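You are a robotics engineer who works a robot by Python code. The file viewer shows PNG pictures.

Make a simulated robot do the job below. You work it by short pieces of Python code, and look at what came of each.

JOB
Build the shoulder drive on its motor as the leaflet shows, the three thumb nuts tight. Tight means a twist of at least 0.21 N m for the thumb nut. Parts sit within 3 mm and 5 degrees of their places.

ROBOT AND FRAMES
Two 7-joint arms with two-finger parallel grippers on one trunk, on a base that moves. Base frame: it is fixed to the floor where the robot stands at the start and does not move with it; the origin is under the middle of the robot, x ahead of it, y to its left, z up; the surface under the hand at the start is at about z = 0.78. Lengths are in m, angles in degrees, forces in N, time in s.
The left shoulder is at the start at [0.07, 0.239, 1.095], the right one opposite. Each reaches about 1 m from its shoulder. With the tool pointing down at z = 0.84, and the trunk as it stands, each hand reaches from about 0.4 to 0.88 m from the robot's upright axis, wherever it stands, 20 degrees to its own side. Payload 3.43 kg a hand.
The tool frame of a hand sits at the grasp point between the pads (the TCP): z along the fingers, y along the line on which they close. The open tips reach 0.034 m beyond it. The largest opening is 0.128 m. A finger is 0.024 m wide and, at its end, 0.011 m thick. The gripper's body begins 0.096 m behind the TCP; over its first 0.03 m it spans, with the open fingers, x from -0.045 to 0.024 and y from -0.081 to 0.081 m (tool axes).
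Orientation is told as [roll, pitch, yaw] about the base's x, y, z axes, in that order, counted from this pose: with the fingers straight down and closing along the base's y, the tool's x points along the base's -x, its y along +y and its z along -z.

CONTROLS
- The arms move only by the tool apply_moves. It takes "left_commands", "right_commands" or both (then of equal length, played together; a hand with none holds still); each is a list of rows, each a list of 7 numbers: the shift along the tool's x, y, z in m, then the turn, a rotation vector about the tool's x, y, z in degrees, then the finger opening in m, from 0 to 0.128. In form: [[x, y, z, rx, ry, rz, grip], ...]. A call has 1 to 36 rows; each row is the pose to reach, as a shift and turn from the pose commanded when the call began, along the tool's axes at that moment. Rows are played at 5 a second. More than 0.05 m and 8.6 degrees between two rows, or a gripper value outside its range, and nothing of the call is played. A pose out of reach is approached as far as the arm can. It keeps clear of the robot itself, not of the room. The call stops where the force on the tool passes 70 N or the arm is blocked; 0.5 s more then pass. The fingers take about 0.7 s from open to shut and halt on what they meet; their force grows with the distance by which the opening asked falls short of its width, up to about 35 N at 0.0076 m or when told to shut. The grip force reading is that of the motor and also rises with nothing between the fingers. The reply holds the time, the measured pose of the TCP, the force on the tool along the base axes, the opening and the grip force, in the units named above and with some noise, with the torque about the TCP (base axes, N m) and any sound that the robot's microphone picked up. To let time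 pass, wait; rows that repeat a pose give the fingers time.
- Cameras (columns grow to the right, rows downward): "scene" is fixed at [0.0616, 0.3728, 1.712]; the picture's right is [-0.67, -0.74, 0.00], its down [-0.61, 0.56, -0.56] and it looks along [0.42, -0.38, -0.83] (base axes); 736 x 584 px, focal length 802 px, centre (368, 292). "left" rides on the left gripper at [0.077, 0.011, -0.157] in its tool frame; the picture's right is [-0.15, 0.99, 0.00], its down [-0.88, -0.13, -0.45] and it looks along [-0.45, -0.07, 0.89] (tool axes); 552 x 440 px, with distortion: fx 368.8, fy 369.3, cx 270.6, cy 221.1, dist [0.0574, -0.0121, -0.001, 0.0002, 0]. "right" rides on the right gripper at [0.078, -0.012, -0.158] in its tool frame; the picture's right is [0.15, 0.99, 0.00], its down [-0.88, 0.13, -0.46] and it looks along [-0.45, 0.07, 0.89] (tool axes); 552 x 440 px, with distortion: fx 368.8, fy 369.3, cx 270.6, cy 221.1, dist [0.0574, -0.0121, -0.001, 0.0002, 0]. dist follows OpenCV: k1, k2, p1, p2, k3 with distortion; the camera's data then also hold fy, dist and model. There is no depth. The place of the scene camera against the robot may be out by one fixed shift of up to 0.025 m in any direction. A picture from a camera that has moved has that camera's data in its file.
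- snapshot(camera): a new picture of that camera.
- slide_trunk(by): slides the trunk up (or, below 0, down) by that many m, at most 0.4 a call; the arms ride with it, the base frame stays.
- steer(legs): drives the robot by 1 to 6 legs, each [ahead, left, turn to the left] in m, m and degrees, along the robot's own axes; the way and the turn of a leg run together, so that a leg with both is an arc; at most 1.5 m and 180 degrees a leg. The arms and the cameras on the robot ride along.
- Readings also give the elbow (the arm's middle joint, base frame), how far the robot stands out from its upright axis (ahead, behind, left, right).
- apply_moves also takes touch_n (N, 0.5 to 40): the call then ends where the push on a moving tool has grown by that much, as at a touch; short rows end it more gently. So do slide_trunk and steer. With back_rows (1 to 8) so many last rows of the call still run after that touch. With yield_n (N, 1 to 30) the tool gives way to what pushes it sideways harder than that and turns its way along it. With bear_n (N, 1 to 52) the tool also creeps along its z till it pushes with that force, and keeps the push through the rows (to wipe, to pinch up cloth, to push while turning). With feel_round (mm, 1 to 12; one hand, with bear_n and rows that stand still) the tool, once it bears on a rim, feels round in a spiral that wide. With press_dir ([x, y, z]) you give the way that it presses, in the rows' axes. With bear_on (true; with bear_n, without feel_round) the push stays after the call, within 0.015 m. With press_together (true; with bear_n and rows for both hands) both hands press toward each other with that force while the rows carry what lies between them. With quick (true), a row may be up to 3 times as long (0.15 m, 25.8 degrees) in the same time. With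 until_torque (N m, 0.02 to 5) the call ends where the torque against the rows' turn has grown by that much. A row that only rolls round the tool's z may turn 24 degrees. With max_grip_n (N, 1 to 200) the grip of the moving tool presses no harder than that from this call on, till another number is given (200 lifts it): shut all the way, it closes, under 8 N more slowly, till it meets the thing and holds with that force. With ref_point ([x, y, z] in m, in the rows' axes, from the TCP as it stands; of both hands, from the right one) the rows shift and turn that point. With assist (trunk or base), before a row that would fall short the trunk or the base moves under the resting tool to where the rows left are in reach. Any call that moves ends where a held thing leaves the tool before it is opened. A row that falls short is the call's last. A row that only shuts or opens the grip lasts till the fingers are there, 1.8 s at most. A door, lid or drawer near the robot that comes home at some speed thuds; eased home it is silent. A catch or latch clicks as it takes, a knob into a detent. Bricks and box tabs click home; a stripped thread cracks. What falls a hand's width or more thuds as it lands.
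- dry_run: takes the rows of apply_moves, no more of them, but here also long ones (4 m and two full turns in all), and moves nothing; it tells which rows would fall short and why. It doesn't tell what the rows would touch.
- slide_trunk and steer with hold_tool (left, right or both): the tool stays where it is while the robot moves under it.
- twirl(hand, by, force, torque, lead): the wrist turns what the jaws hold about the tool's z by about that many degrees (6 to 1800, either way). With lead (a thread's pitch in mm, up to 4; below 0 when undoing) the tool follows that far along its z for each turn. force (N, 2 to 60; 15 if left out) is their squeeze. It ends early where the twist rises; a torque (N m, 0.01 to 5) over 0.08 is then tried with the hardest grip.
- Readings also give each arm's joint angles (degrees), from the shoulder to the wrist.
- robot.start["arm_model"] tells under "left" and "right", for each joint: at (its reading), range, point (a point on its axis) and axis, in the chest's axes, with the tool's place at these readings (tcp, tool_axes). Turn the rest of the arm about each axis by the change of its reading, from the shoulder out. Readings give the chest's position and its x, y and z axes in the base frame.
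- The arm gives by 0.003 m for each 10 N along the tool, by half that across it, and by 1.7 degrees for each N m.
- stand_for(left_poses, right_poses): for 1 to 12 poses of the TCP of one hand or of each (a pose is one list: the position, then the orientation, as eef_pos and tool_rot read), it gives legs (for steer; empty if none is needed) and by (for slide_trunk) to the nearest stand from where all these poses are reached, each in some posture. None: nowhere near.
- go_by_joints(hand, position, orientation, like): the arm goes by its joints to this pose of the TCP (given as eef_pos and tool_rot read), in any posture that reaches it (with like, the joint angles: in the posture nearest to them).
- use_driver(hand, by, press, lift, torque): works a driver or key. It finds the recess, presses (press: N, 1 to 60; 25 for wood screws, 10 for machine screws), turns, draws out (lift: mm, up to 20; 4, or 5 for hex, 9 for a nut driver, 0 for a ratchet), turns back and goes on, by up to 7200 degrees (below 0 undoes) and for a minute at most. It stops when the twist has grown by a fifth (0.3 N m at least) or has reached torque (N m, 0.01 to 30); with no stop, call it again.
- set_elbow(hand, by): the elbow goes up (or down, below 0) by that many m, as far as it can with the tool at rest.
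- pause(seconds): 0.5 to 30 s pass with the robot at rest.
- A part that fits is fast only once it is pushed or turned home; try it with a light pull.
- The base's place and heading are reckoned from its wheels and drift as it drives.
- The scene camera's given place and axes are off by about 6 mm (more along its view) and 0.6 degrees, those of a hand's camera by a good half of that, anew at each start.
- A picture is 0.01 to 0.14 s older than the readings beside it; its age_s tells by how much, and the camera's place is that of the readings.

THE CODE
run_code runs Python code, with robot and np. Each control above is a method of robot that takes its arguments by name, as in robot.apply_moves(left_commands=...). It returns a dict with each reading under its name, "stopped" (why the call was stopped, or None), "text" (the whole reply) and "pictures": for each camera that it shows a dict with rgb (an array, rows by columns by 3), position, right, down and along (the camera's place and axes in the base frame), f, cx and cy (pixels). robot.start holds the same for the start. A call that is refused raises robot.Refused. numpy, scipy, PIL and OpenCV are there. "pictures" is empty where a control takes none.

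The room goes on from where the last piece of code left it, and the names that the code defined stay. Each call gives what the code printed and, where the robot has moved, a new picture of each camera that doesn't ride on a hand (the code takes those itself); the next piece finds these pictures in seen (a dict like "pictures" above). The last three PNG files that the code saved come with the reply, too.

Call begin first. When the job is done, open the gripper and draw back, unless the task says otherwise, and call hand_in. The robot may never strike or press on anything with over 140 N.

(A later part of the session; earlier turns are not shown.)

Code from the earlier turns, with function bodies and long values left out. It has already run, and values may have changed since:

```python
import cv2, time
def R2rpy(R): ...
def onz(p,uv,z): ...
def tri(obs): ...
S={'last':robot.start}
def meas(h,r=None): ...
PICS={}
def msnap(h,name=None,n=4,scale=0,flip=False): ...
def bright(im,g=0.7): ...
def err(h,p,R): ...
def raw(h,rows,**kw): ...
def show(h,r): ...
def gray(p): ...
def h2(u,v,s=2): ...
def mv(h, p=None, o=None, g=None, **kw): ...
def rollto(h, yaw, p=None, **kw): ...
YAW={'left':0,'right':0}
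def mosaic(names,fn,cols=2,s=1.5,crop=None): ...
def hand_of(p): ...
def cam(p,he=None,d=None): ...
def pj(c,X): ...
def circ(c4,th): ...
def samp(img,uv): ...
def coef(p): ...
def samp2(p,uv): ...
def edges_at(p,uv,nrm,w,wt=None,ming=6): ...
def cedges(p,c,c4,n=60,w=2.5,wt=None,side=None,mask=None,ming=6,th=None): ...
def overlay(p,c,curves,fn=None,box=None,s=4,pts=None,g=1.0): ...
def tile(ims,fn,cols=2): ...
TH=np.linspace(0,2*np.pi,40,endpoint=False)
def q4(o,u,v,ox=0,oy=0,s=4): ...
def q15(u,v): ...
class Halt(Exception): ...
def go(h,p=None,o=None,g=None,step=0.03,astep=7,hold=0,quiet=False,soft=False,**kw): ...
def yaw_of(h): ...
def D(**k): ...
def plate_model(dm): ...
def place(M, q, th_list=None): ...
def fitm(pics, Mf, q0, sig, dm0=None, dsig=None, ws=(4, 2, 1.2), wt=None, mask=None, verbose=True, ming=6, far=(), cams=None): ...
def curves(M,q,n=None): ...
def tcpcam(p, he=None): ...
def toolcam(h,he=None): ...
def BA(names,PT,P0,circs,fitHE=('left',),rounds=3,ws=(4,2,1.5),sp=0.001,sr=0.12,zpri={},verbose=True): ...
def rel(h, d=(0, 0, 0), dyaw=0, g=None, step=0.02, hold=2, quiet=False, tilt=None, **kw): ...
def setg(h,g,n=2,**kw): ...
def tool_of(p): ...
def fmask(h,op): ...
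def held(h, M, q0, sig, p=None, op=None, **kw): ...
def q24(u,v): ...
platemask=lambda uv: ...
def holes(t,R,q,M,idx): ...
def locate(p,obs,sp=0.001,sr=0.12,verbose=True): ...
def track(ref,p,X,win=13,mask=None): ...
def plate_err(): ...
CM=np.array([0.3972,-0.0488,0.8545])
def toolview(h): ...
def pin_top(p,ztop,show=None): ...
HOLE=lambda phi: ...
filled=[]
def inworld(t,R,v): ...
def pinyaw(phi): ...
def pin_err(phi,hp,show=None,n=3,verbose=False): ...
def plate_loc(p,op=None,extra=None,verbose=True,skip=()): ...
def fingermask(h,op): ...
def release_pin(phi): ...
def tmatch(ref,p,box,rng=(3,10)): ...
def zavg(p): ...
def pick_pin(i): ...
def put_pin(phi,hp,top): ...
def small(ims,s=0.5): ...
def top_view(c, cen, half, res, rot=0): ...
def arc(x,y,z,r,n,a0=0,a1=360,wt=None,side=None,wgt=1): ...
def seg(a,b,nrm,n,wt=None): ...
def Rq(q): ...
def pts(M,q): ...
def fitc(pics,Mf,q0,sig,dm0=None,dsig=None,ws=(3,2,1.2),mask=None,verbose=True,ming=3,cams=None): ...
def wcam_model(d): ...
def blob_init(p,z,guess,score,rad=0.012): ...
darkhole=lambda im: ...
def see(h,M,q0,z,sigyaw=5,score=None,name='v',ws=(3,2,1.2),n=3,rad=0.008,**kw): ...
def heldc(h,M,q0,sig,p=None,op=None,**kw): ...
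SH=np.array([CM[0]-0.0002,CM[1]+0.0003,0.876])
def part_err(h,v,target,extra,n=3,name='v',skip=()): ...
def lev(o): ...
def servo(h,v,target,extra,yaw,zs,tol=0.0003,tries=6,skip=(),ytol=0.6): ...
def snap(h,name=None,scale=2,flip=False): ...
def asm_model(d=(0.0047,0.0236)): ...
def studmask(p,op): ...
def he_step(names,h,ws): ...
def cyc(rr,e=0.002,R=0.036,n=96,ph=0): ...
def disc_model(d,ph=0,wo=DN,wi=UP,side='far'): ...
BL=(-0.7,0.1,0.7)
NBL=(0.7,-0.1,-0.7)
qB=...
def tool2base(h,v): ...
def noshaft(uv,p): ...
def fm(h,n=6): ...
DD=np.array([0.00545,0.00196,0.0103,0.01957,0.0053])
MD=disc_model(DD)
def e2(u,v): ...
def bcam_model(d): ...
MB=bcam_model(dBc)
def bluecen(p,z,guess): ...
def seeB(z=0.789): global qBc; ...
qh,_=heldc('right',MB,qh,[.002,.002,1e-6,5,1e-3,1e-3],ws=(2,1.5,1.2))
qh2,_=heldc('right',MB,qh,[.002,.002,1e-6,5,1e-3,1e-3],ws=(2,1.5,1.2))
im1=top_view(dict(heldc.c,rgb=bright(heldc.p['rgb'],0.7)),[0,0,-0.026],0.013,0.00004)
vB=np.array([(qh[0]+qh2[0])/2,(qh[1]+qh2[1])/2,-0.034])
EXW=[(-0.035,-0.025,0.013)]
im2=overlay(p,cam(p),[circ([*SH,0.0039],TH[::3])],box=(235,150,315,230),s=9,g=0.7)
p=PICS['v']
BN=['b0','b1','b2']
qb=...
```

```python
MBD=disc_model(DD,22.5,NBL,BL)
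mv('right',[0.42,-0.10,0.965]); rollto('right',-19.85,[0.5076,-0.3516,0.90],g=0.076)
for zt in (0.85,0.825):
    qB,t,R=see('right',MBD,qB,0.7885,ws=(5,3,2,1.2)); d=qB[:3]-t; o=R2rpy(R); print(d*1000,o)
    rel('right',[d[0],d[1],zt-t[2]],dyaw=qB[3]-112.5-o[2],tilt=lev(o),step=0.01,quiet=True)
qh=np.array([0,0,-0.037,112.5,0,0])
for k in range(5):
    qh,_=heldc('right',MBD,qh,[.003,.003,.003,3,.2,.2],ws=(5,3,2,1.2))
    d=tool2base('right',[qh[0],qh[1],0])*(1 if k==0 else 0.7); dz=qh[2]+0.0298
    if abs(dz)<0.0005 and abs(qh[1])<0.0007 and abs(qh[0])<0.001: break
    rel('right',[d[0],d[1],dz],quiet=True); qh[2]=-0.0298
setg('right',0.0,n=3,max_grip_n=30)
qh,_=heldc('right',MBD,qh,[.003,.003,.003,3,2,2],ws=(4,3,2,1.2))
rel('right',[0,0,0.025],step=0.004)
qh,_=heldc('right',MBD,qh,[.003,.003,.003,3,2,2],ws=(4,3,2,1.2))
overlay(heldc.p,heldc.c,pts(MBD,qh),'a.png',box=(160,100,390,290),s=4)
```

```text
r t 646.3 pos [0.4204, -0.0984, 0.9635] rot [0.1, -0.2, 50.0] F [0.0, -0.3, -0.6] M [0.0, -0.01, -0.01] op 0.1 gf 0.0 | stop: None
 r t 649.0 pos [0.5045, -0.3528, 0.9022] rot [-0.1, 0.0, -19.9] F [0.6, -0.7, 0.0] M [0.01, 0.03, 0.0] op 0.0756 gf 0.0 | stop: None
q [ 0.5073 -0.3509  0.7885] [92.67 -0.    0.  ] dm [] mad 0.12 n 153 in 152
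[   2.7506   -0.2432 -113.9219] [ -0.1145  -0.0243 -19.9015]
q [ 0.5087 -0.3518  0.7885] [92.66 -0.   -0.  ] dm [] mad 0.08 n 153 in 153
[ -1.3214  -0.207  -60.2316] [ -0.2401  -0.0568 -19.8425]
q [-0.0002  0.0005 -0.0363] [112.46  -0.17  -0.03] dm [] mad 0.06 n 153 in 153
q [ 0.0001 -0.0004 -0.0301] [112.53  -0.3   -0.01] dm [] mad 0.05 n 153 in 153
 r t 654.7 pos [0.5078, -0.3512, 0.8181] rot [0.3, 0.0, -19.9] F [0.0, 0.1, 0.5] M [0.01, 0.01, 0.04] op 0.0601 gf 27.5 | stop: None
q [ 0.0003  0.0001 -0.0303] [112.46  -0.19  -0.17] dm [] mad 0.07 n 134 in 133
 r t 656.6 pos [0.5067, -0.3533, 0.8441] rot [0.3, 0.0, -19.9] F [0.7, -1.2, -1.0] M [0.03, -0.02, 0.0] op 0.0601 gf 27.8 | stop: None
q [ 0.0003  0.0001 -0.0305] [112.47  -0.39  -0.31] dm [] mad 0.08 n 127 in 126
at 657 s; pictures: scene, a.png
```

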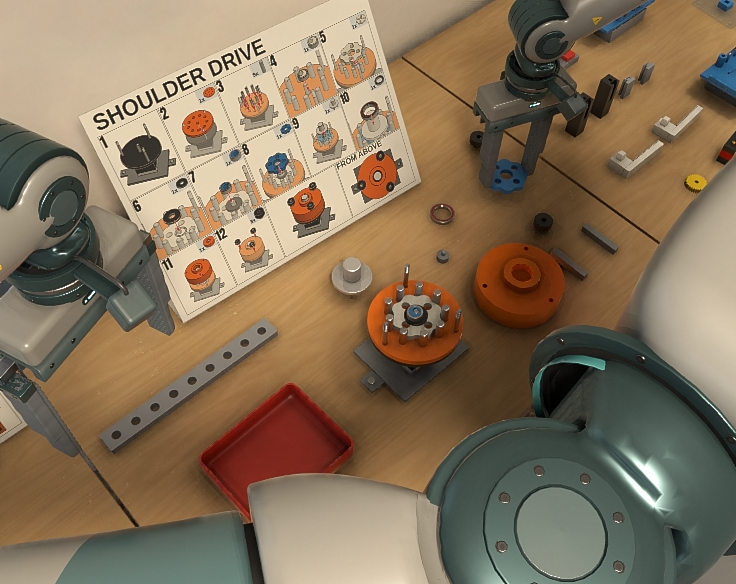

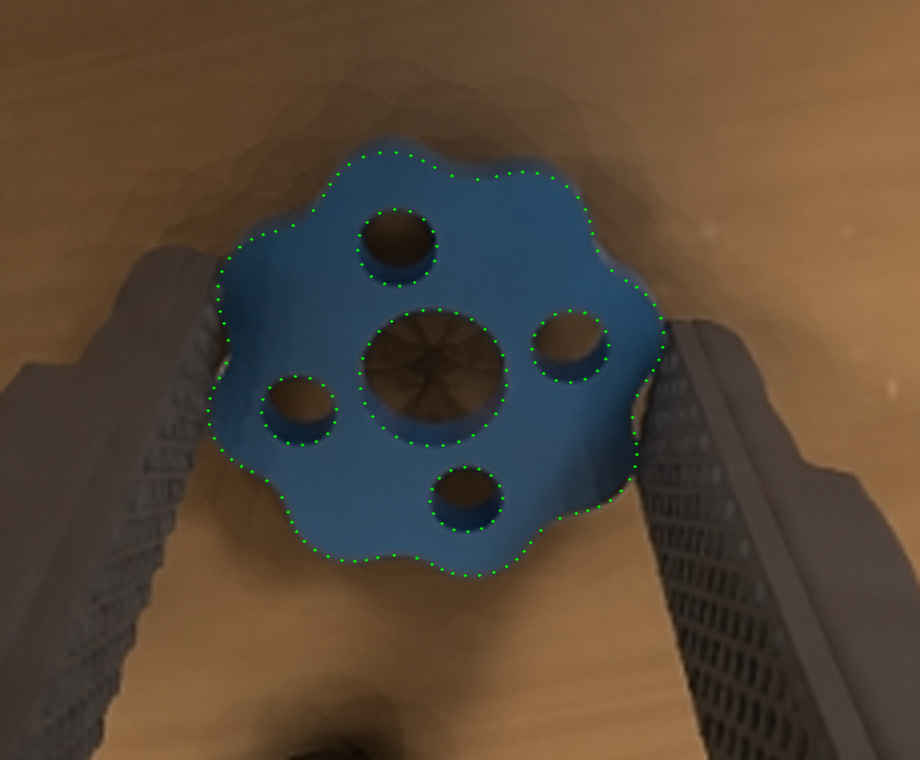

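```python
mv('right',[0.49,-0.30,0.92],step=0.015); mv('right',[0.45,-0.18,0.968],step=0.02)
rollto('right',-21.5,[0.396,-0.046,0.966],step=0.02)
qh,_=heldc('right',MBD,qh,[.003,.003,.003,3,2,2],ws=(2,1.2))
vD=np.array([qh[0],qh[1],qh[2]-0.008]); TD=np.array([0.3975,-0.0466,0.8826]); EXD=[(-0.040,-0.029,0.0345)]
e=servo('right',vD,TD,EXD,91.0-qh[3],[0.026,0.010,0.0015],ytol=0.35,tol=0.0004)
r=rel('right',[0,0,-0.0085],step=0.0007,hold=1,touch_n=3.5)
e,o=part_err('right',vD,TD,EXD)
qh2,_=heldc('right',MBD,qh,[.003,.003,.003,3,2,2],ws=(2,1.2),p=PICS['v'])
p=PICS['v']; overlay(p,cam(p),[circ([*HOLE(f)[:2],0.8815,0.0049],TH[::4]) for f in filled],'a.png',box=(180,100,370,270),s=6,g=0.8)
```

```text
r t 658.6 pos [0.4915, -0.2991, 0.9189] rot [0.4, 0.3, -20.0] F [-0.7, 0.3, 0.5] M [0.01, -0.02, 0.0] op 0.0601 gf 27.0 | stop: None
 r t 660.6 pos [0.4487, -0.1826, 0.9686] rot [0.4, 0.3, -20.0] F [-0.7, 0.4, 0.2] M [-0.01, -0.01, -0.01] op 0.0601 gf 27.4 | stop: None
 r t 663.3 pos [0.3966, -0.0427, 0.9684] rot [-0.1, -0.3, -21.4] F [-0.1, -0.1, 0.3] M [0.0, 0.03, 0.0] op 0.0601 gf 27.1 | stop: None
q [ 0.0003  0.0001 -0.0305] [112.46  -0.36  -0.21] dm [] mad 0.09 n 129 in 127
  err [ 1.42  3.13 45.09] [ -0.14  -0.24 -21.53] 45 F [-0.1, -0.1, 0.3]
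  err [ 0.62 -1.53 24.22] [ -0.02  -0.18 -21.62] 48 F [-0.3, 0.1, -0.1]
  err [-0.29 -0.09  9.86] [  0.    -0.15 -21.39] 52 F [-0.2, -0.8, 0.2]
  err [0.42 0.26 1.97] [  0.02  -0.16 -21.43] 58 F [-0.4, -0.9, -0.9]
  err [-0.62  0.3   0.28] [  0.04  -0.05 -21.6 ] 59 F [0.8, 0.5, -0.5]
  err [-0.28  0.48  1.53] [  0.01  -0.07 -21.49] 59 F [-0.5, -0.2, -0.1]
  err [-0.37 -0.08  1.95] [  0.07  -0.   -21.44] 58 F [-0.5, 0.2, -0.5]
 r t 671.8 pos [0.3963, -0.0458, 0.9167] rot [-0.1, -0.3, -21.4] F [0.2, 0.0, -0.9] M [-0.02, -0.01, 0.04] op 0.0601 gf 27.1 | stop: stopped in row 14 (right hand): the force on the tool changed by as much as was asked; the commanded pose now lies on the row's line, as far along as the tool got
  err [ 0.59  0.45 -3.99] [  0.03   0.03 -21.44] 55 F [0.2, 0.0, -0.9]
q [ 0.0002  0.0001 -0.0302] [112.49  -0.31  -0.04] dm [] mad 0.06 n 133 in 133
at 672 s; pictures: scene, a.png
```

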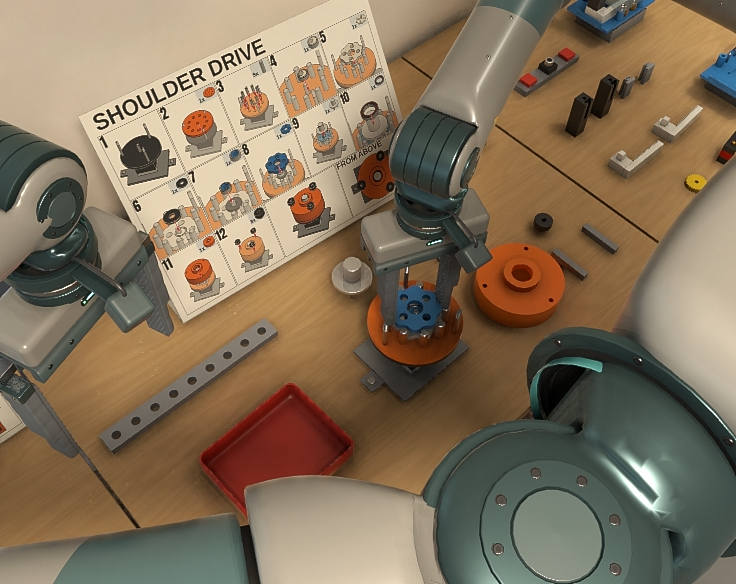

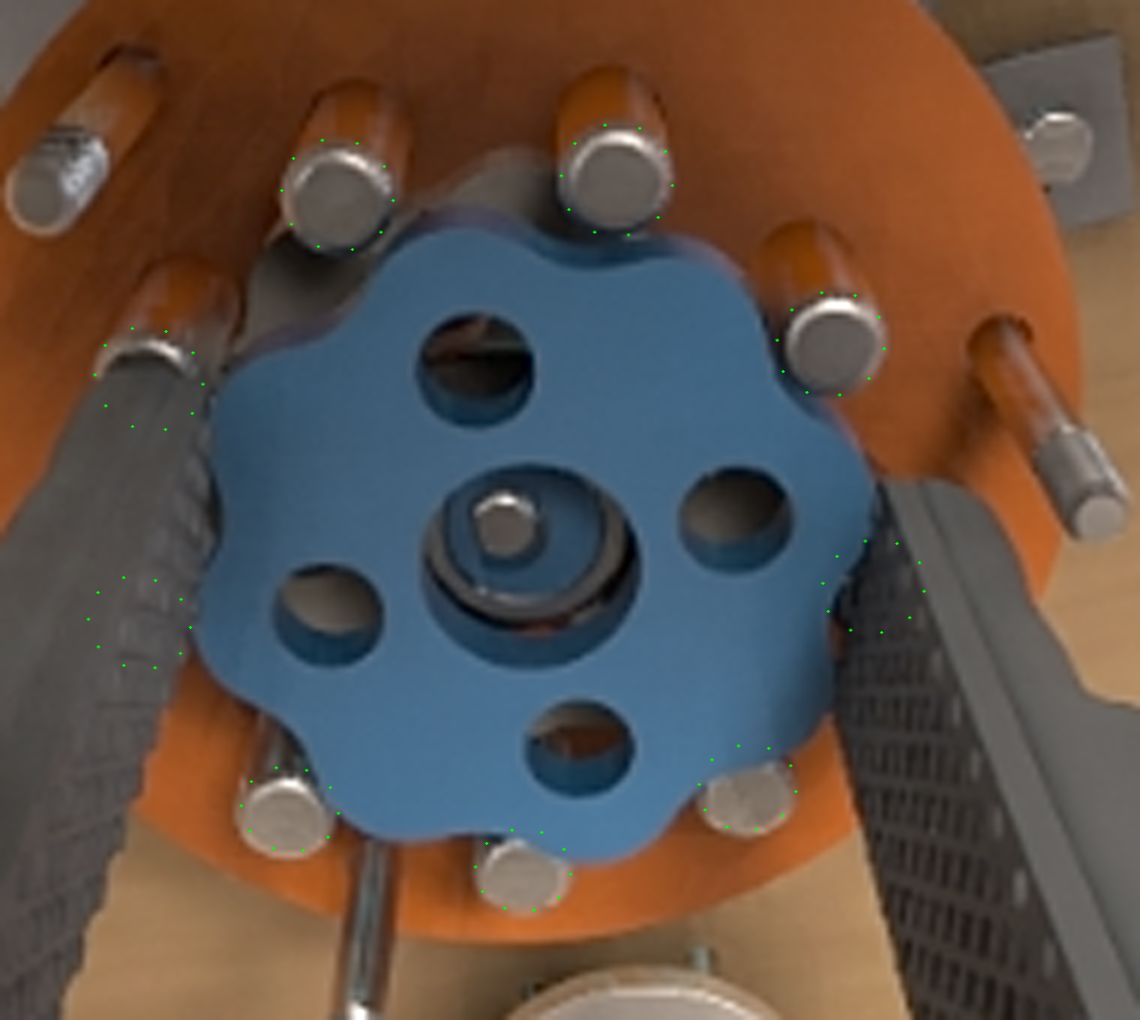

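```python
vD=np.array([qh2[0],qh2[1],qh2[2]-0.008])
rel('right',[0,0,0.0008],quiet=True)
e=servo('right',vD,TD,EXD,91.0-qh2[3],[-0.003],tol=0.00022,ytol=0.35,tries=14)
if np.hypot(e[0],e[1])<0.0004:
    r=setg('right',0.069,n=3)
    p=msnap('right','v',n=4); plate_loc(p)
    q,_=fitc([p],MBD,[0.3975,-0.0466,0.8765,91,0,0],[.001,.001,.004,2,2,2],ws=(5,3,2,1.2),mask=fmask('right',0.069))
    overlay(p,cam(p),pts(MBD,q),'a.png',box=(180,80,370,250),s=6)
```

```text
err [ 0.51  0.55 -3.69] [  0.03  -0.01 -21.45] 56 F [0.3, -1.1, 0.3]
  err [ 0.36 -0.1  -2.14] [ -0.11   0.24 -21.46] 70 F [-0.5, 0.2, -0.8]
  err [-0.77  0.05 -3.2 ] [ -0.01  -0.12 -21.49] 57 F [0.6, 0.1, -0.6]
  err [ 0.2  -0.51 -3.01] [ -0.02   0.03 -21.42] 61 F [0.3, 0.1, 0.2]
  err [-0.12  0.39 -3.88] [ -0.05  -0.24 -21.36] 61 F [0.5, -0.2, -0.8]
  err [ 0.21  0.48 -2.52] [  0.01  -0.07 -21.42] 62 F [-0.6, 0.3, -0.3]
  err [-0.02 -0.09 -2.18] [ -0.09  -0.05 -21.43] 60 F [-0.1, -0.3, -0.5]
 r t 677.8 pos [0.3964, -0.0457, 0.9201] rot [-0.2, -0.2, -21.4] F [1.0, 0.5, 0.5] M [0.02, 0.02, -0.02] op 0.0688 gf 0.1 | stop: None
q [ 0.3952 -0.048   0.8598] [90.  -0.2 -0.1] dm [] mad 0.09 n 62 in 61
q [ 0.3979 -0.0468  0.8768] [90.97 -0.17 -0.18] dm [] mad 0.07 n 153 in 151
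at 678 s; pictures: scene, a.png
```

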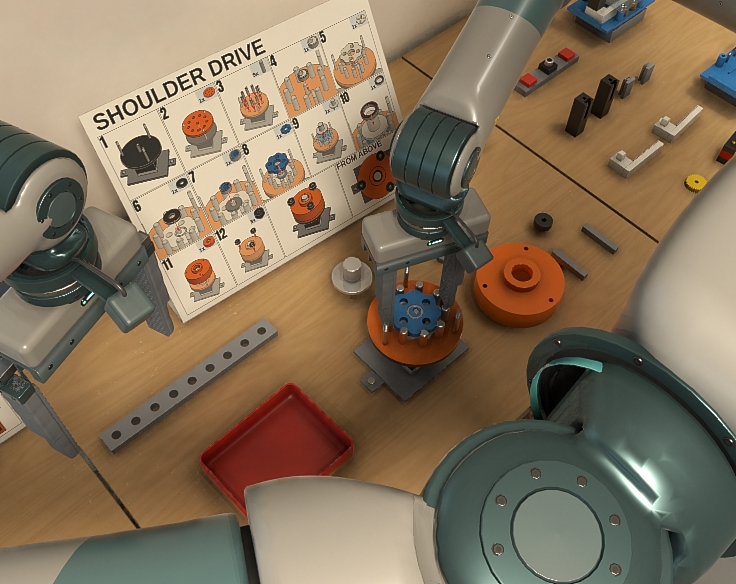

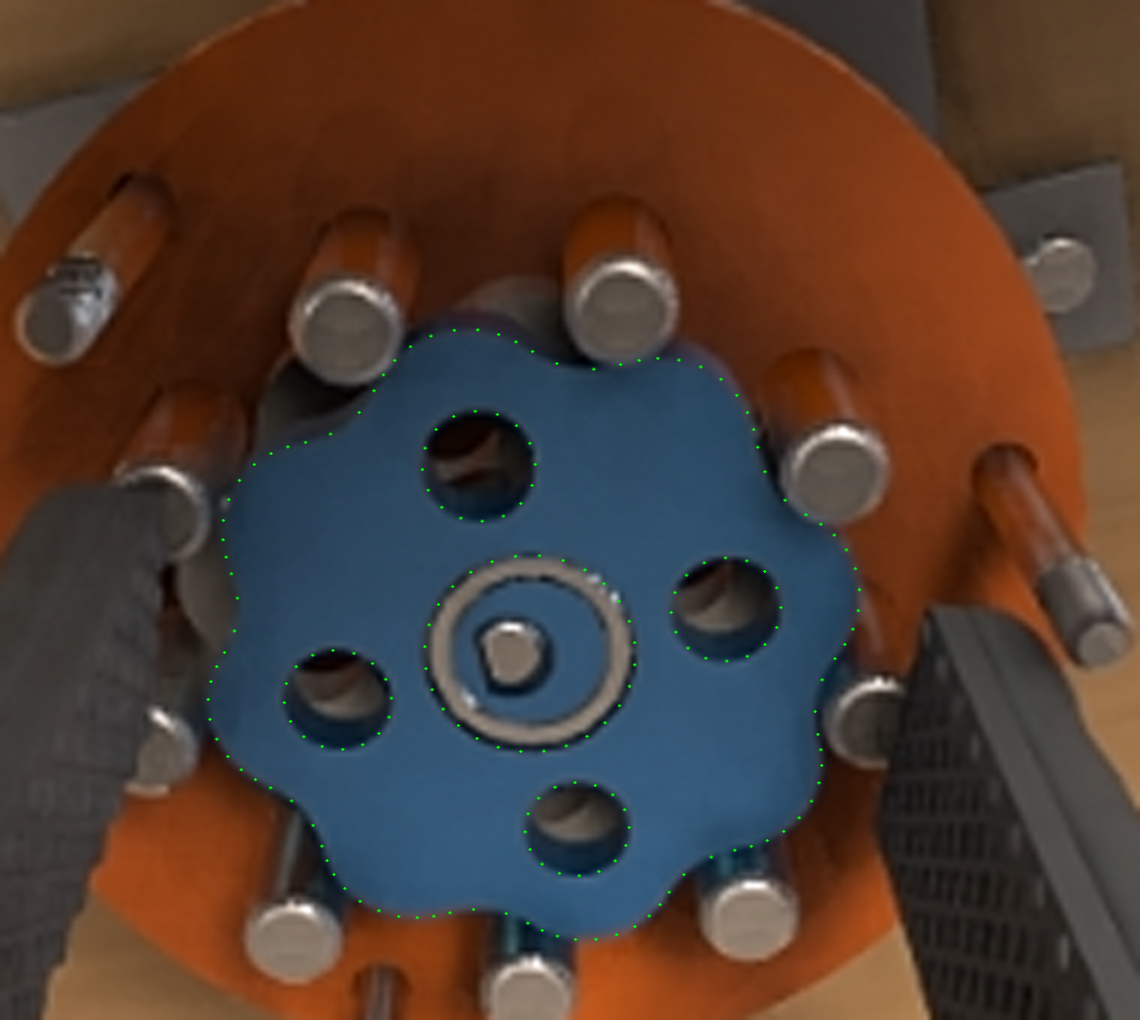

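```python
rel('right',[0,0,0.05],step=0.015)
mv('right',[0.48,-0.15,0.97],g=0.10)
rollto('right',65,[0.49,-0.15,0.96]); print(S['last']['right_joint angles'])
mv('right',[0.497,-0.135,0.905],[0,-25,65]); msnap('right','o0',n=5); print(S['last']['right_joint angles'])
mv('right',[0.50,-0.12,0.97],[0,-10,40])
mv('right',[0.46,-0.058,0.965],[0,-15,0]); msnap('right','o1',n=5)
mv('right',[0.46,-0.02,0.975],[0,-15,-40]); mv('right',[0.515,0.025,0.96],[0,-15,-80]); mv('right',[0.52,0.025,0.90],[0,-25,-85]); msnap('right','o2',n=5); YAW['right']=-85
OUT=np.array([0.528,-0.058,0.81])
ims=[]
for n in ['o0','o1','o2']:
    c=cam(PICS[n]); u=pj(c,OUT)[0].astype(int); print(n,u-[50,55]); ims.append(overlay(PICS[n],c,[np.array([OUT])],box=(u[0]-50,u[1]-55,u[0]+50,u[1]+55),s=6,g=0.8))
tile(ims,'a.png',cols=3)
```

```text
r t 679.1 pos [0.3953, -0.0465, 0.9682] rot [-0.2, -0.3, -21.4] F [-0.9, -0.3, 0.3] M [-0.02, 0.0, 0.0] op 0.0688 gf 0.0 | stop: None
 r t 680.8 pos [0.4786, -0.1512, 0.9701] rot [0.0, -0.3, -21.4] F [0.6, 0.2, 0.6] M [-0.06, 0.04, -0.02] op 0.1 gf 0.1 | stop: None
 r t 683.5 pos [0.4909, -0.1489, 0.9604] rot [0.2, 0.0, 64.9] F [-0.8, -0.2, 0.2] M [-0.02, -0.01, 0.01] op 0.1 gf 0.0 | stop: None
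[90.3, 34.9, -114.0, 119.6, -102.2, 69.2, -158.0]
 r t 685.7 pos [0.4982, -0.1342, 0.9058] rot [0.1, -25.3, 65.0] F [1.0, 0.1, 0.5] M [0.0, 0.0, -0.01] op 0.1 gf 0.2 | stop: None
[76.7, 46.5, -111.2, 121.5, -125.2, 45.7, -158.1]
 r t 687.3 pos [0.4993, -0.1191, 0.9711] rot [-0.2, -10.0, 40.1] F [-0.2, 0.2, -0.6] M [0.02, -0.01, 0.02] op 0.1 gf 0.1 | stop: None
 r t 689.6 pos [0.46, -0.0587, 0.9637] rot [-0.1, -15.1, 0.0] F [0.2, 0.4, -0.7] M [0.01, 0.02, 0.02] op 0.1 gf 0.1 | stop: None
 r t 691.4 pos [0.4602, -0.0196, 0.9736] rot [-0.4, -14.9, -39.9] F [0.7, 0.1, 0.0] M [0.0, -0.01, -0.04] op 0.1 gf 0.1 | stop: None
 r t 693.0 pos [0.5141, 0.0242, 0.962] rot [0.1, -14.7, -80.0] F [-0.2, -0.4, 0.7] M [-0.02, 0.01, 0.02] op 0.1 gf 0.0 | stop: None
 r t 694.1 pos [0.5199, 0.025, 0.9007] rot [-0.1, -25.3, -85.1] F [0.7, 0.2, -0.5] M [-0.05, 0.01, 0.0] op 0.1 gf 0.0 | stop: None
o0 [218 134]
o1 [215 105]
o2 [211 140]
at 694 s; pictures: scene, a.png
```

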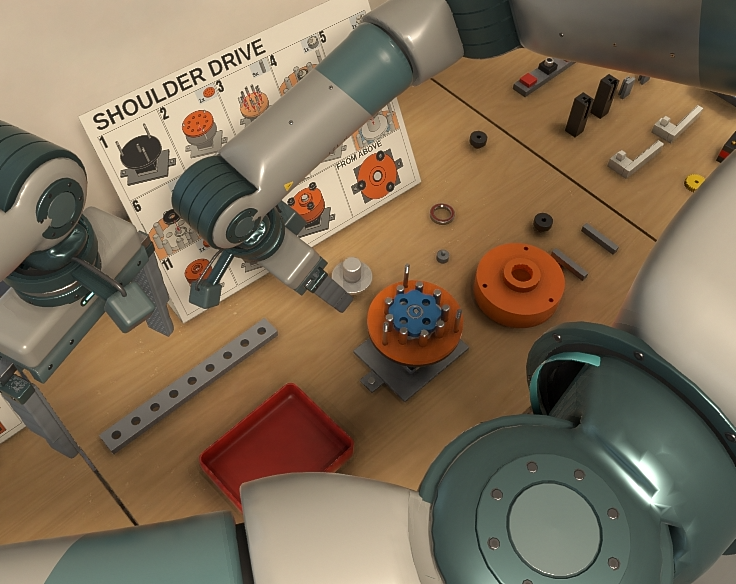

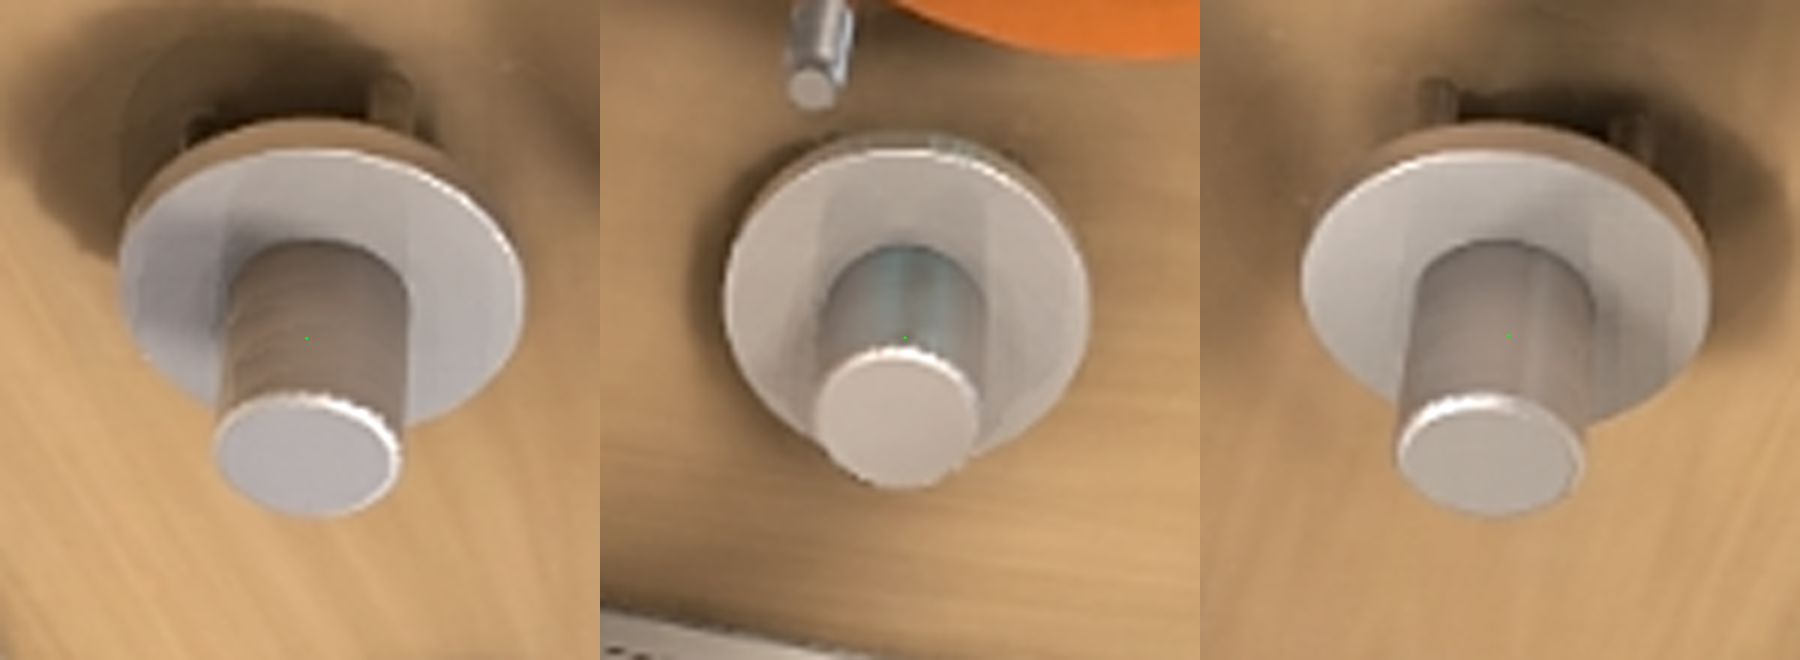

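```python
org={'o0':(218,134),'o1':(215,105),'o2':(211,140)}
def q6(n,u,v): return q4(org[n],u%600,v,s=6)
PO={'o0':{'hub':q6('o0',310,458),'fl':q6('o0',322,294)},'o1':{'hub':q6('o1',898,420),'fl':q6('o1',907,308)},'o2':{'hub':q6('o2',1490,460),'fl':q6('o2',1506,292)}}
P0={k:tri([(cam(PICS[n]),PO[n][k]) for n in PO])[0] for k in ['hub','fl']}
Po,_=BA(list(PO),PO,P0,{},fitHE=(),rounds=1,verbose=False); print(Po)
def out_model(d): return [arc(0,0,0,d[0],72,wt=NBL),arc(0,0,d[2],d[1],40,wt=NBL,side='far')]
def hubmask(uv,p):
    c=cam(p); hull=cv2.convexHull(pj(c,np.vstack([circ([*Po['hub'][:2],z,0.0135],TH) for z in(0.805,0.832)])).astype(np.float32))
    ins=np.array([cv2.pointPolygonTest(hull,(float(a),float(b)),False)>0 for a,b in uv])
    return ~ins if len(uv)==72 else np.ones(len(uv),bool)
qO,dO=fitc([PICS[n] for n in PO],out_model,[*Po['hub'][:2],Po['fl'][2],0,0,0],[.003,.003,.003,1e-3,1e-3,1e-3],[0.027,0.012,Po['hub'][2]-Po['fl'][2]],[.003]*3,ws=(4,2,1.2),mask=hubmask)
for n in PO:
    q,_=fitc([PICS[n]],out_model(dO),qO,[.002,.002,.001,1e-3,1e-3,1e-3],ws=(2,1.2),mask=hubmask); PICS[n]['d'][:3]-=q[:3]-qO[:3]
for n,uv in [('o0',(392,85)),('o0',(200,120)),('o2',(1440,92)),('o2',(1630,128))]:
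    X=onz(cam(PICS[n]),q6(n,*uv),0.7815)-qO[:3]; print(n,np.hypot(X[0],X[1]),np.degrees(np.arctan2(X[1],X[0])))
def pinsm(q,a,r=0.003,rp=0.0195,z0=0.7812,z1=0.80): return [circ([q[0]+rp*np.cos(t),q[1]+rp*np.sin(t),z0,r],TH[::4]) for t in np.radians(a+np.array([0,90,180,270]))]
ims=[overlay(PICS[n],cam(PICS[n]),pts(out_model(dO),qO),box=(org[n][0]+15,org[n][1],org[n][0]+85,org[n][1]+40),s=12,g=0.6) for n in('o0','o2')]; tile(ims,'a.png',cols=2)
```

```text
{'hub': array([ 0.5269, -0.0578,  0.832 ]), 'fl': array([ 0.5269, -0.0579,  0.8024])}
q [ 0.5269 -0.058   0.8041] [ 0. -0.  0.] dm [28.19 12.17 27.85] mad 0.15 n 236 in 227
q [ 0.527  -0.0582  0.8043] [ 0. -0. -0.] dm [] mad 0.09 n 81 in 80
q [ 0.5272 -0.0579  0.8039] [ 0. -0. -0.] dm [] mad 0.13 n 76 in 75
q [ 0.5268 -0.0582  0.8038] [ 0. -0. -0.] dm [] mad 0.09 n 80 in 79
o0 0.02128234142097551 -130.8517461681396
o0 0.021769496282244193 -50.344025720393425
o2 0.020096486471263806 133.39781681801358
o2 0.020148391228214272 49.48131966959562
at 694 s; pictures: a.png
```

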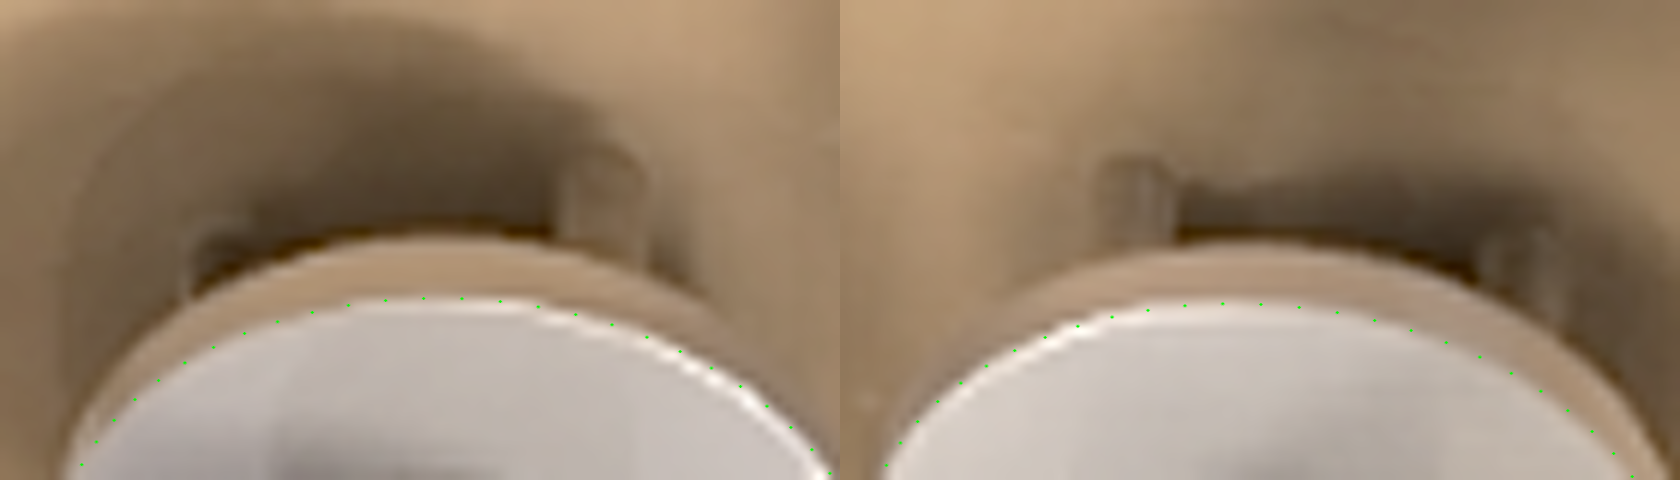

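```python
for n,u,v,a0 in [('o0',604,200,225),('o0',231,260,315),('o2',298,190,135),('o2',682,260,45)]:
    uv=np.array(q4((org[n][0]+15,org[n][1]),u,v,s=12)); c=cam(PICS[n]); best=[]
    for a in np.arange(a0-12,a0+12,0.05):
        L=pj(c,np.array([[qO[0]+0.0195*np.cos(np.radians(a)),qO[1]+0.0195*np.sin(np.radians(a)),z] for z in(0.78,0.80)])); t=(L[1]-L[0])/np.linalg.norm(L[1]-L[0]); w=uv-L[0]
        best.append((abs(t[0]*w[1]-t[1]*w[0]),a))
    print(n,round(min(best)[1]%90,1))
MO=out_model(dO)
mv('right',[0.52,0.0,0.96],[0,-10,-80]); mv('right',[0.527,-0.058,0.96],[0,0,-45]); YAW['right']=-45
mv('right',[0.527,-0.058,0.885],g=0.044)
def hubmask2(c,q):
    hull=cv2.convexHull(pj(c,np.vstack([circ([*q[:2],q[2]+z,0.0137],TH) for z in(0.0,0.028)])).astype(np.float32)); fk=fmask('right',S['last']['right_opening']+0.002)
    def f(uv,p):
        ins=np.array([cv2.pointPolygonTest(hull,(float(a),float(b)),False)>0 for a,b in uv])
        return fk(uv)&(~ins if len(uv)==72 else True)
    return f
def heldO(q0,sz=0.003):
    return heldc('right',MO,q0,[.003,.003,sz,1e-3,.3,.3],ws=(5,3,2,1.2),mask=hubmask2(toolview('right'),q0))[0]
z=meas('right')[0][2]; qh=heldO([0,0,0.8041-z,0,0,0],0.001)
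d=tool2base('right',[qh[0],qh[1],0]); rel('right',[d[0],d[1],qh[2]+0.044],step=0.008,tilt=lev(R2rpy(tool_of(heldc.p)[1])))
qh=heldO([0,0,-0.044,0,0,0],0.001); d=tool2base('right',[qh[0],qh[1],0])
if np.hypot(*qh[:2])>0.0006: rel('right',[d[0]*.8,d[1]*.8,0]); qh=heldO([0,0,-0.044,0,0,0],0.001)
y0=R2rpy(tool_of(heldc.p)[1]); print(y0)
overlay(heldc.p,heldc.c,pts(MO,qh),'a.png',box=(190,100,360,270),s=5)
```

```text
o0 46.7
o0 49.8
o2 45.3
o2 46.3
 r t 695.4 pos [0.5198, 0.0005, 0.9593] rot [0.1, -10.0, -79.9] F [0.3, 0.1, 0.2] M [-0.02, -0.03, -0.02] op 0.1 gf 0.1 | stop: None
 r t 697.2 pos [0.5281, -0.0599, 0.9564] rot [0.2, 0.2, -45.2] F [0.1, 0.2, 0.0] M [-0.02, -0.04, -0.03] op 0.1 gf 0.1 | stop: None
 r t 699.0 pos [0.5255, -0.0573, 0.8871] rot [-0.1, 0.2, -45.2] F [0.7, -1.1, 0.9] M [-0.02, -0.01, -0.02] op 0.0439 gf 0.0 | stop: None
q [ 0.0023  0.0003 -0.0834] [-0.   -0.5  -1.47] dm [] mad 0.12 n 80 in 79
 r t 700.4 pos [0.5296, -0.0577, 0.8476] rot [0.3, -0.2, -45.2] F [-0.4, -0.3, 0.0] M [0.03, 0.06, -0.04] op 0.0439 gf 0.1 | stop: None
q [-0.0013 -0.0014 -0.0451] [ 0.   -0.38 -1.33] dm [] mad 0.17 n 53 in 48
 r t 701.1 pos [0.5274, -0.0581, 0.8483] rot [0.3, -0.2, -45.2] F [0.2, -0.4, 0.5] M [0.0, 0.01, 0.01] op 0.0439 gf 0.2 | stop: None
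q [-0.0006 -0.0008 -0.0454] [-0.   -0.77 -1.3 ] dm [] mad 0.16 n 54 in 52
[  0.3147  -0.2045 -45.2743]
at 701 s; pictures: scene, a.png
```

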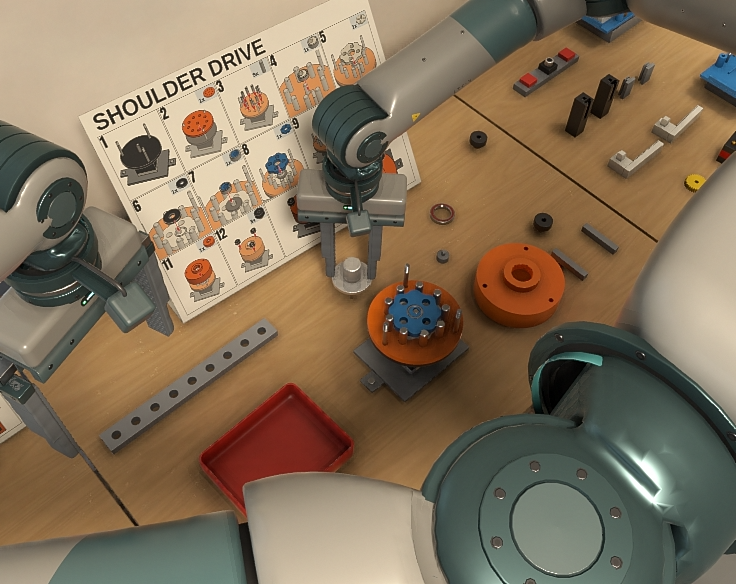

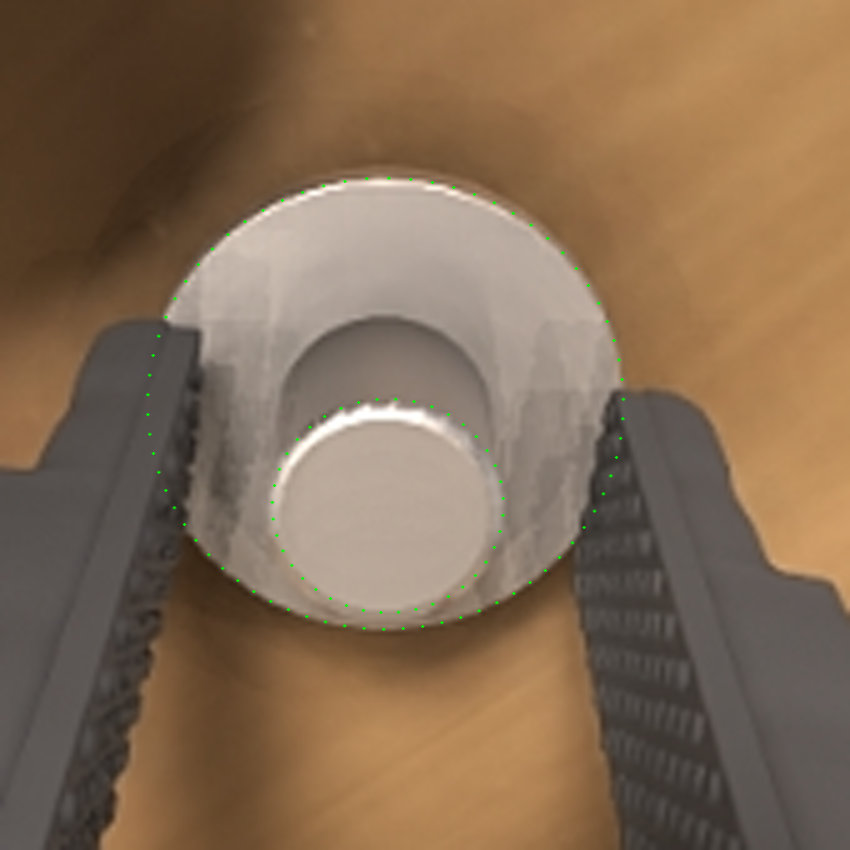

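```python
MOF=[MO[0]]
def heldF(q0,sz=0.0007):
    return heldc('right',MOF,q0,[.003,.003,sz,1e-3,1e-3,1e-3],ws=(4,2,1.2),mask=hubmask2(toolview('right'),q0))[0]
qa=heldF([-0.0006,-0.0008,-0.0445,0,0,0])
setg('right',0.0,n=3,max_grip_n=30)
rel('right',[0,0,0.02],step=0.004)
qh=heldF([-0.0006,0,qa[2],0,0,0]); qh[2]=(qh[2]+qa[2])/2; qh=heldF(qh,1e-6)
mv('right',[0.527,-0.058,0.985],step=0.02)
vO=np.array([qh[0],qh[1],qh[2]-0.0236]); TO=np.array([0.3975,-0.0486,0.8768]); EXO=[(-0.051,-0.043,0.030),(-0.07,-0.05,0.024)]
yawO=1.2-1.8-90
rollto('right',yawO,[0.396,-0.047,0.985],step=0.02)
e=servo('right',vO,TO,EXO,yawO,[0.028,0.010,0.002],tol=0.0003,ytol=0.4,tries=7)
p=PICS['v']; overlay(p,cam(p),[circ([*HOLE(f)[:2],0.8815,0.0049],TH[::4]) for f in filled],'a.png',box=(170,70,380,260),s=5)
```

```text
q [-0.0009 -0.0009 -0.0442] [-0. -0.  0.] dm [] mad 0.11 n 45 in 44
 r t 702.5 pos [0.5281, -0.0581, 0.8474] rot [0.0, 0.0, -45.2] F [0.9, -0.1, 0.3] M [-0.01, 0.03, 0.01] op 0.024 gf 27.3 | stop: None
 r t 704.0 pos [0.5276, -0.0596, 0.8665] rot [0.0, 0.0, -45.2] F [-0.1, -0.6, -1.1] M [0.01, 0.03, 0.02] op 0.024 gf 27.6 | stop: None
q [-0.001   0.0003 -0.044 ] [ 0. -0. -0.] dm [] mad 0.10 n 33 in 33
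q [-0.0009  0.0003 -0.044 ] [-0. -0. -0.] dm [] mad 0.09 n 35 in 35
 r t 705.8 pos [0.526, -0.0577, 0.9859] rot [0.0, 0.0, -45.2] F [0.2, 0.1, -0.7] M [0.02, 0.0, -0.01] op 0.024 gf 27.9 | stop: None
 r t 707.8 pos [0.3958, -0.0473, 0.9838] rot [0.3, 0.2, -90.3] F [-0.6, 0.5, -1.0] M [-0.01, 0.0, -0.03] op 0.024 gf 27.5 | stop: None
  err [-0.01  2.48 38.36] [  0.2    0.17 -90.24] 63 F [-0.6, 0.5, -1.0]
  err [-0.11 -0.62 28.81] [  0.14   0.1  -90.75] 67 F [-0.8, 0.3, -0.4]
  err [0.57 1.1  9.96] [  0.08   0.2  -90.73] 75 F [0.5, -0.2, -1.6]
  err [-0.06 -1.47  2.72] [  0.14   0.14 -90.73] 78 F [0.9, 1.3, 0.0]
  err [0.37 0.08 1.58] [  0.1    0.26 -90.64] 78 F [0.7, 0.3, -1.7]
  err [0.24 0.09 1.55] [  0.08   0.31 -90.66] 79 F [0.4, 0.1, -1.0]
at 712 s; pictures: scene, a.png
```

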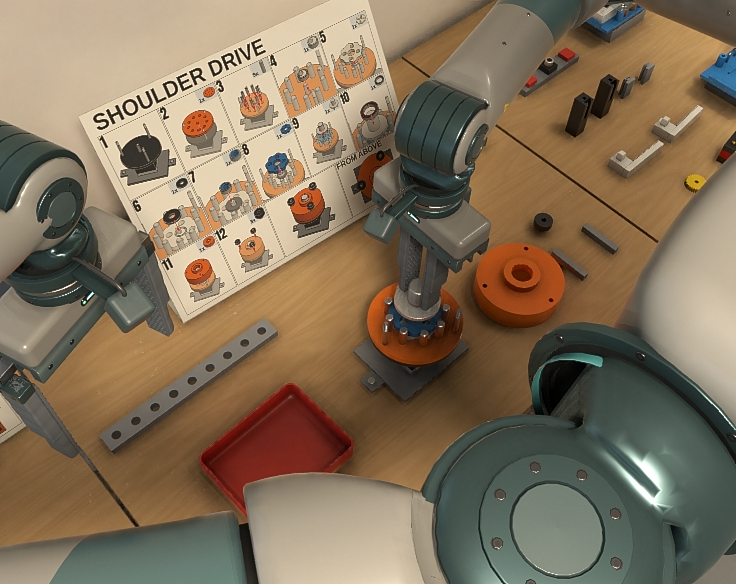

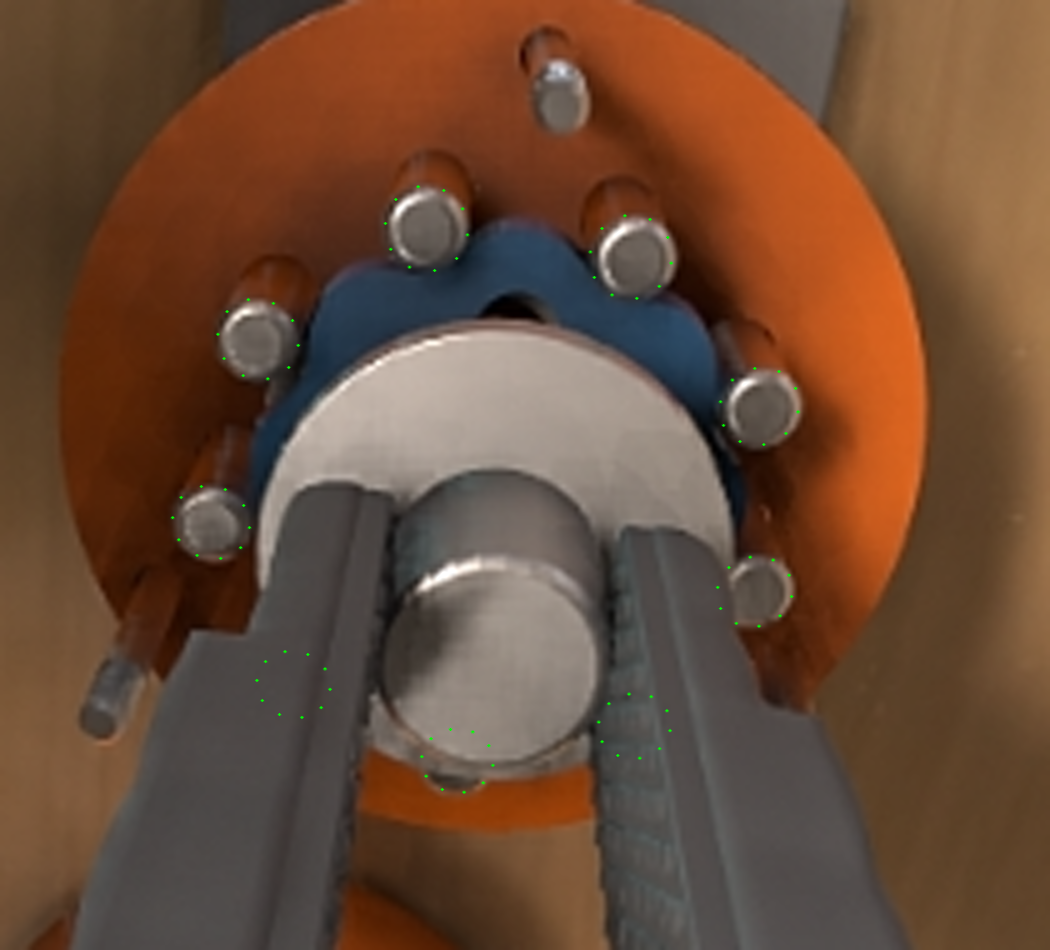

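```python
r=rel('right',[0,0.0003,-0.010],step=0.001,hold=1,touch_n=4)
e,o=part_err('right',vO,TO,EXO)
if e[2]<-0.005:
    e=servo('right',vO,TO,EXO,yawO,[-0.009],tol=0.0003,ytol=0.4,tries=5)
    r=rel('right',[0,0,-0.013],step=0.001,hold=1,touch_n=5)
    e,o=part_err('right',vO,TO,EXO)
qh2=heldF(qh)
p=PICS['v']; overlay(p,cam(p),[circ([*HOLE(f)[:2],0.8815,0.0049],TH[::4]) for f in filled],'a.png',box=(170,70,380,260),s=5)
```

```text
r t 714.7 pos [0.3944, -0.0482, 0.9375] rot [0.2, 0.2, -90.7] F [-0.6, -0.5, -1.4] M [-0.01, 0.02, 0.02] op 0.024 gf 28.0 | stop: None
  err [-0.57  0.49 -8.3 ] [  0.09   0.26 -90.68] 74 F [-0.6, -0.5, -1.4]
  err [-0.57  0.5  -8.29] [  0.08   0.27 -90.68] 74 F [-0.6, -0.5, -1.4]
  err [ 0.29  0.01 -8.51] [  0.15   0.28 -90.76] 89 F [0.1, 0.1, -1.7]
 r t 718.6 pos [0.3966, -0.0486, 0.9268] rot [0.2, 0.2, -90.7] F [-0.1, -0.1, -0.4] M [-0.03, 0.04, -0.03] op 0.024 gf 27.9 | stop: stopped in row 14 (right hand): the force on the tool changed by as much as was asked; the commanded pose now lies on the row's line, as far along as the tool got
  err [  0.61   0.29 -18.52] [  0.15   0.22 -90.75] 73 F [-0.1, -0.1, -0.4]
q [-0.0008  0.0002 -0.0441] [-0. -0. -0.] dm [] mad 0.05 n 7 in 7
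at 719 s; pictures: scene, a.png
```

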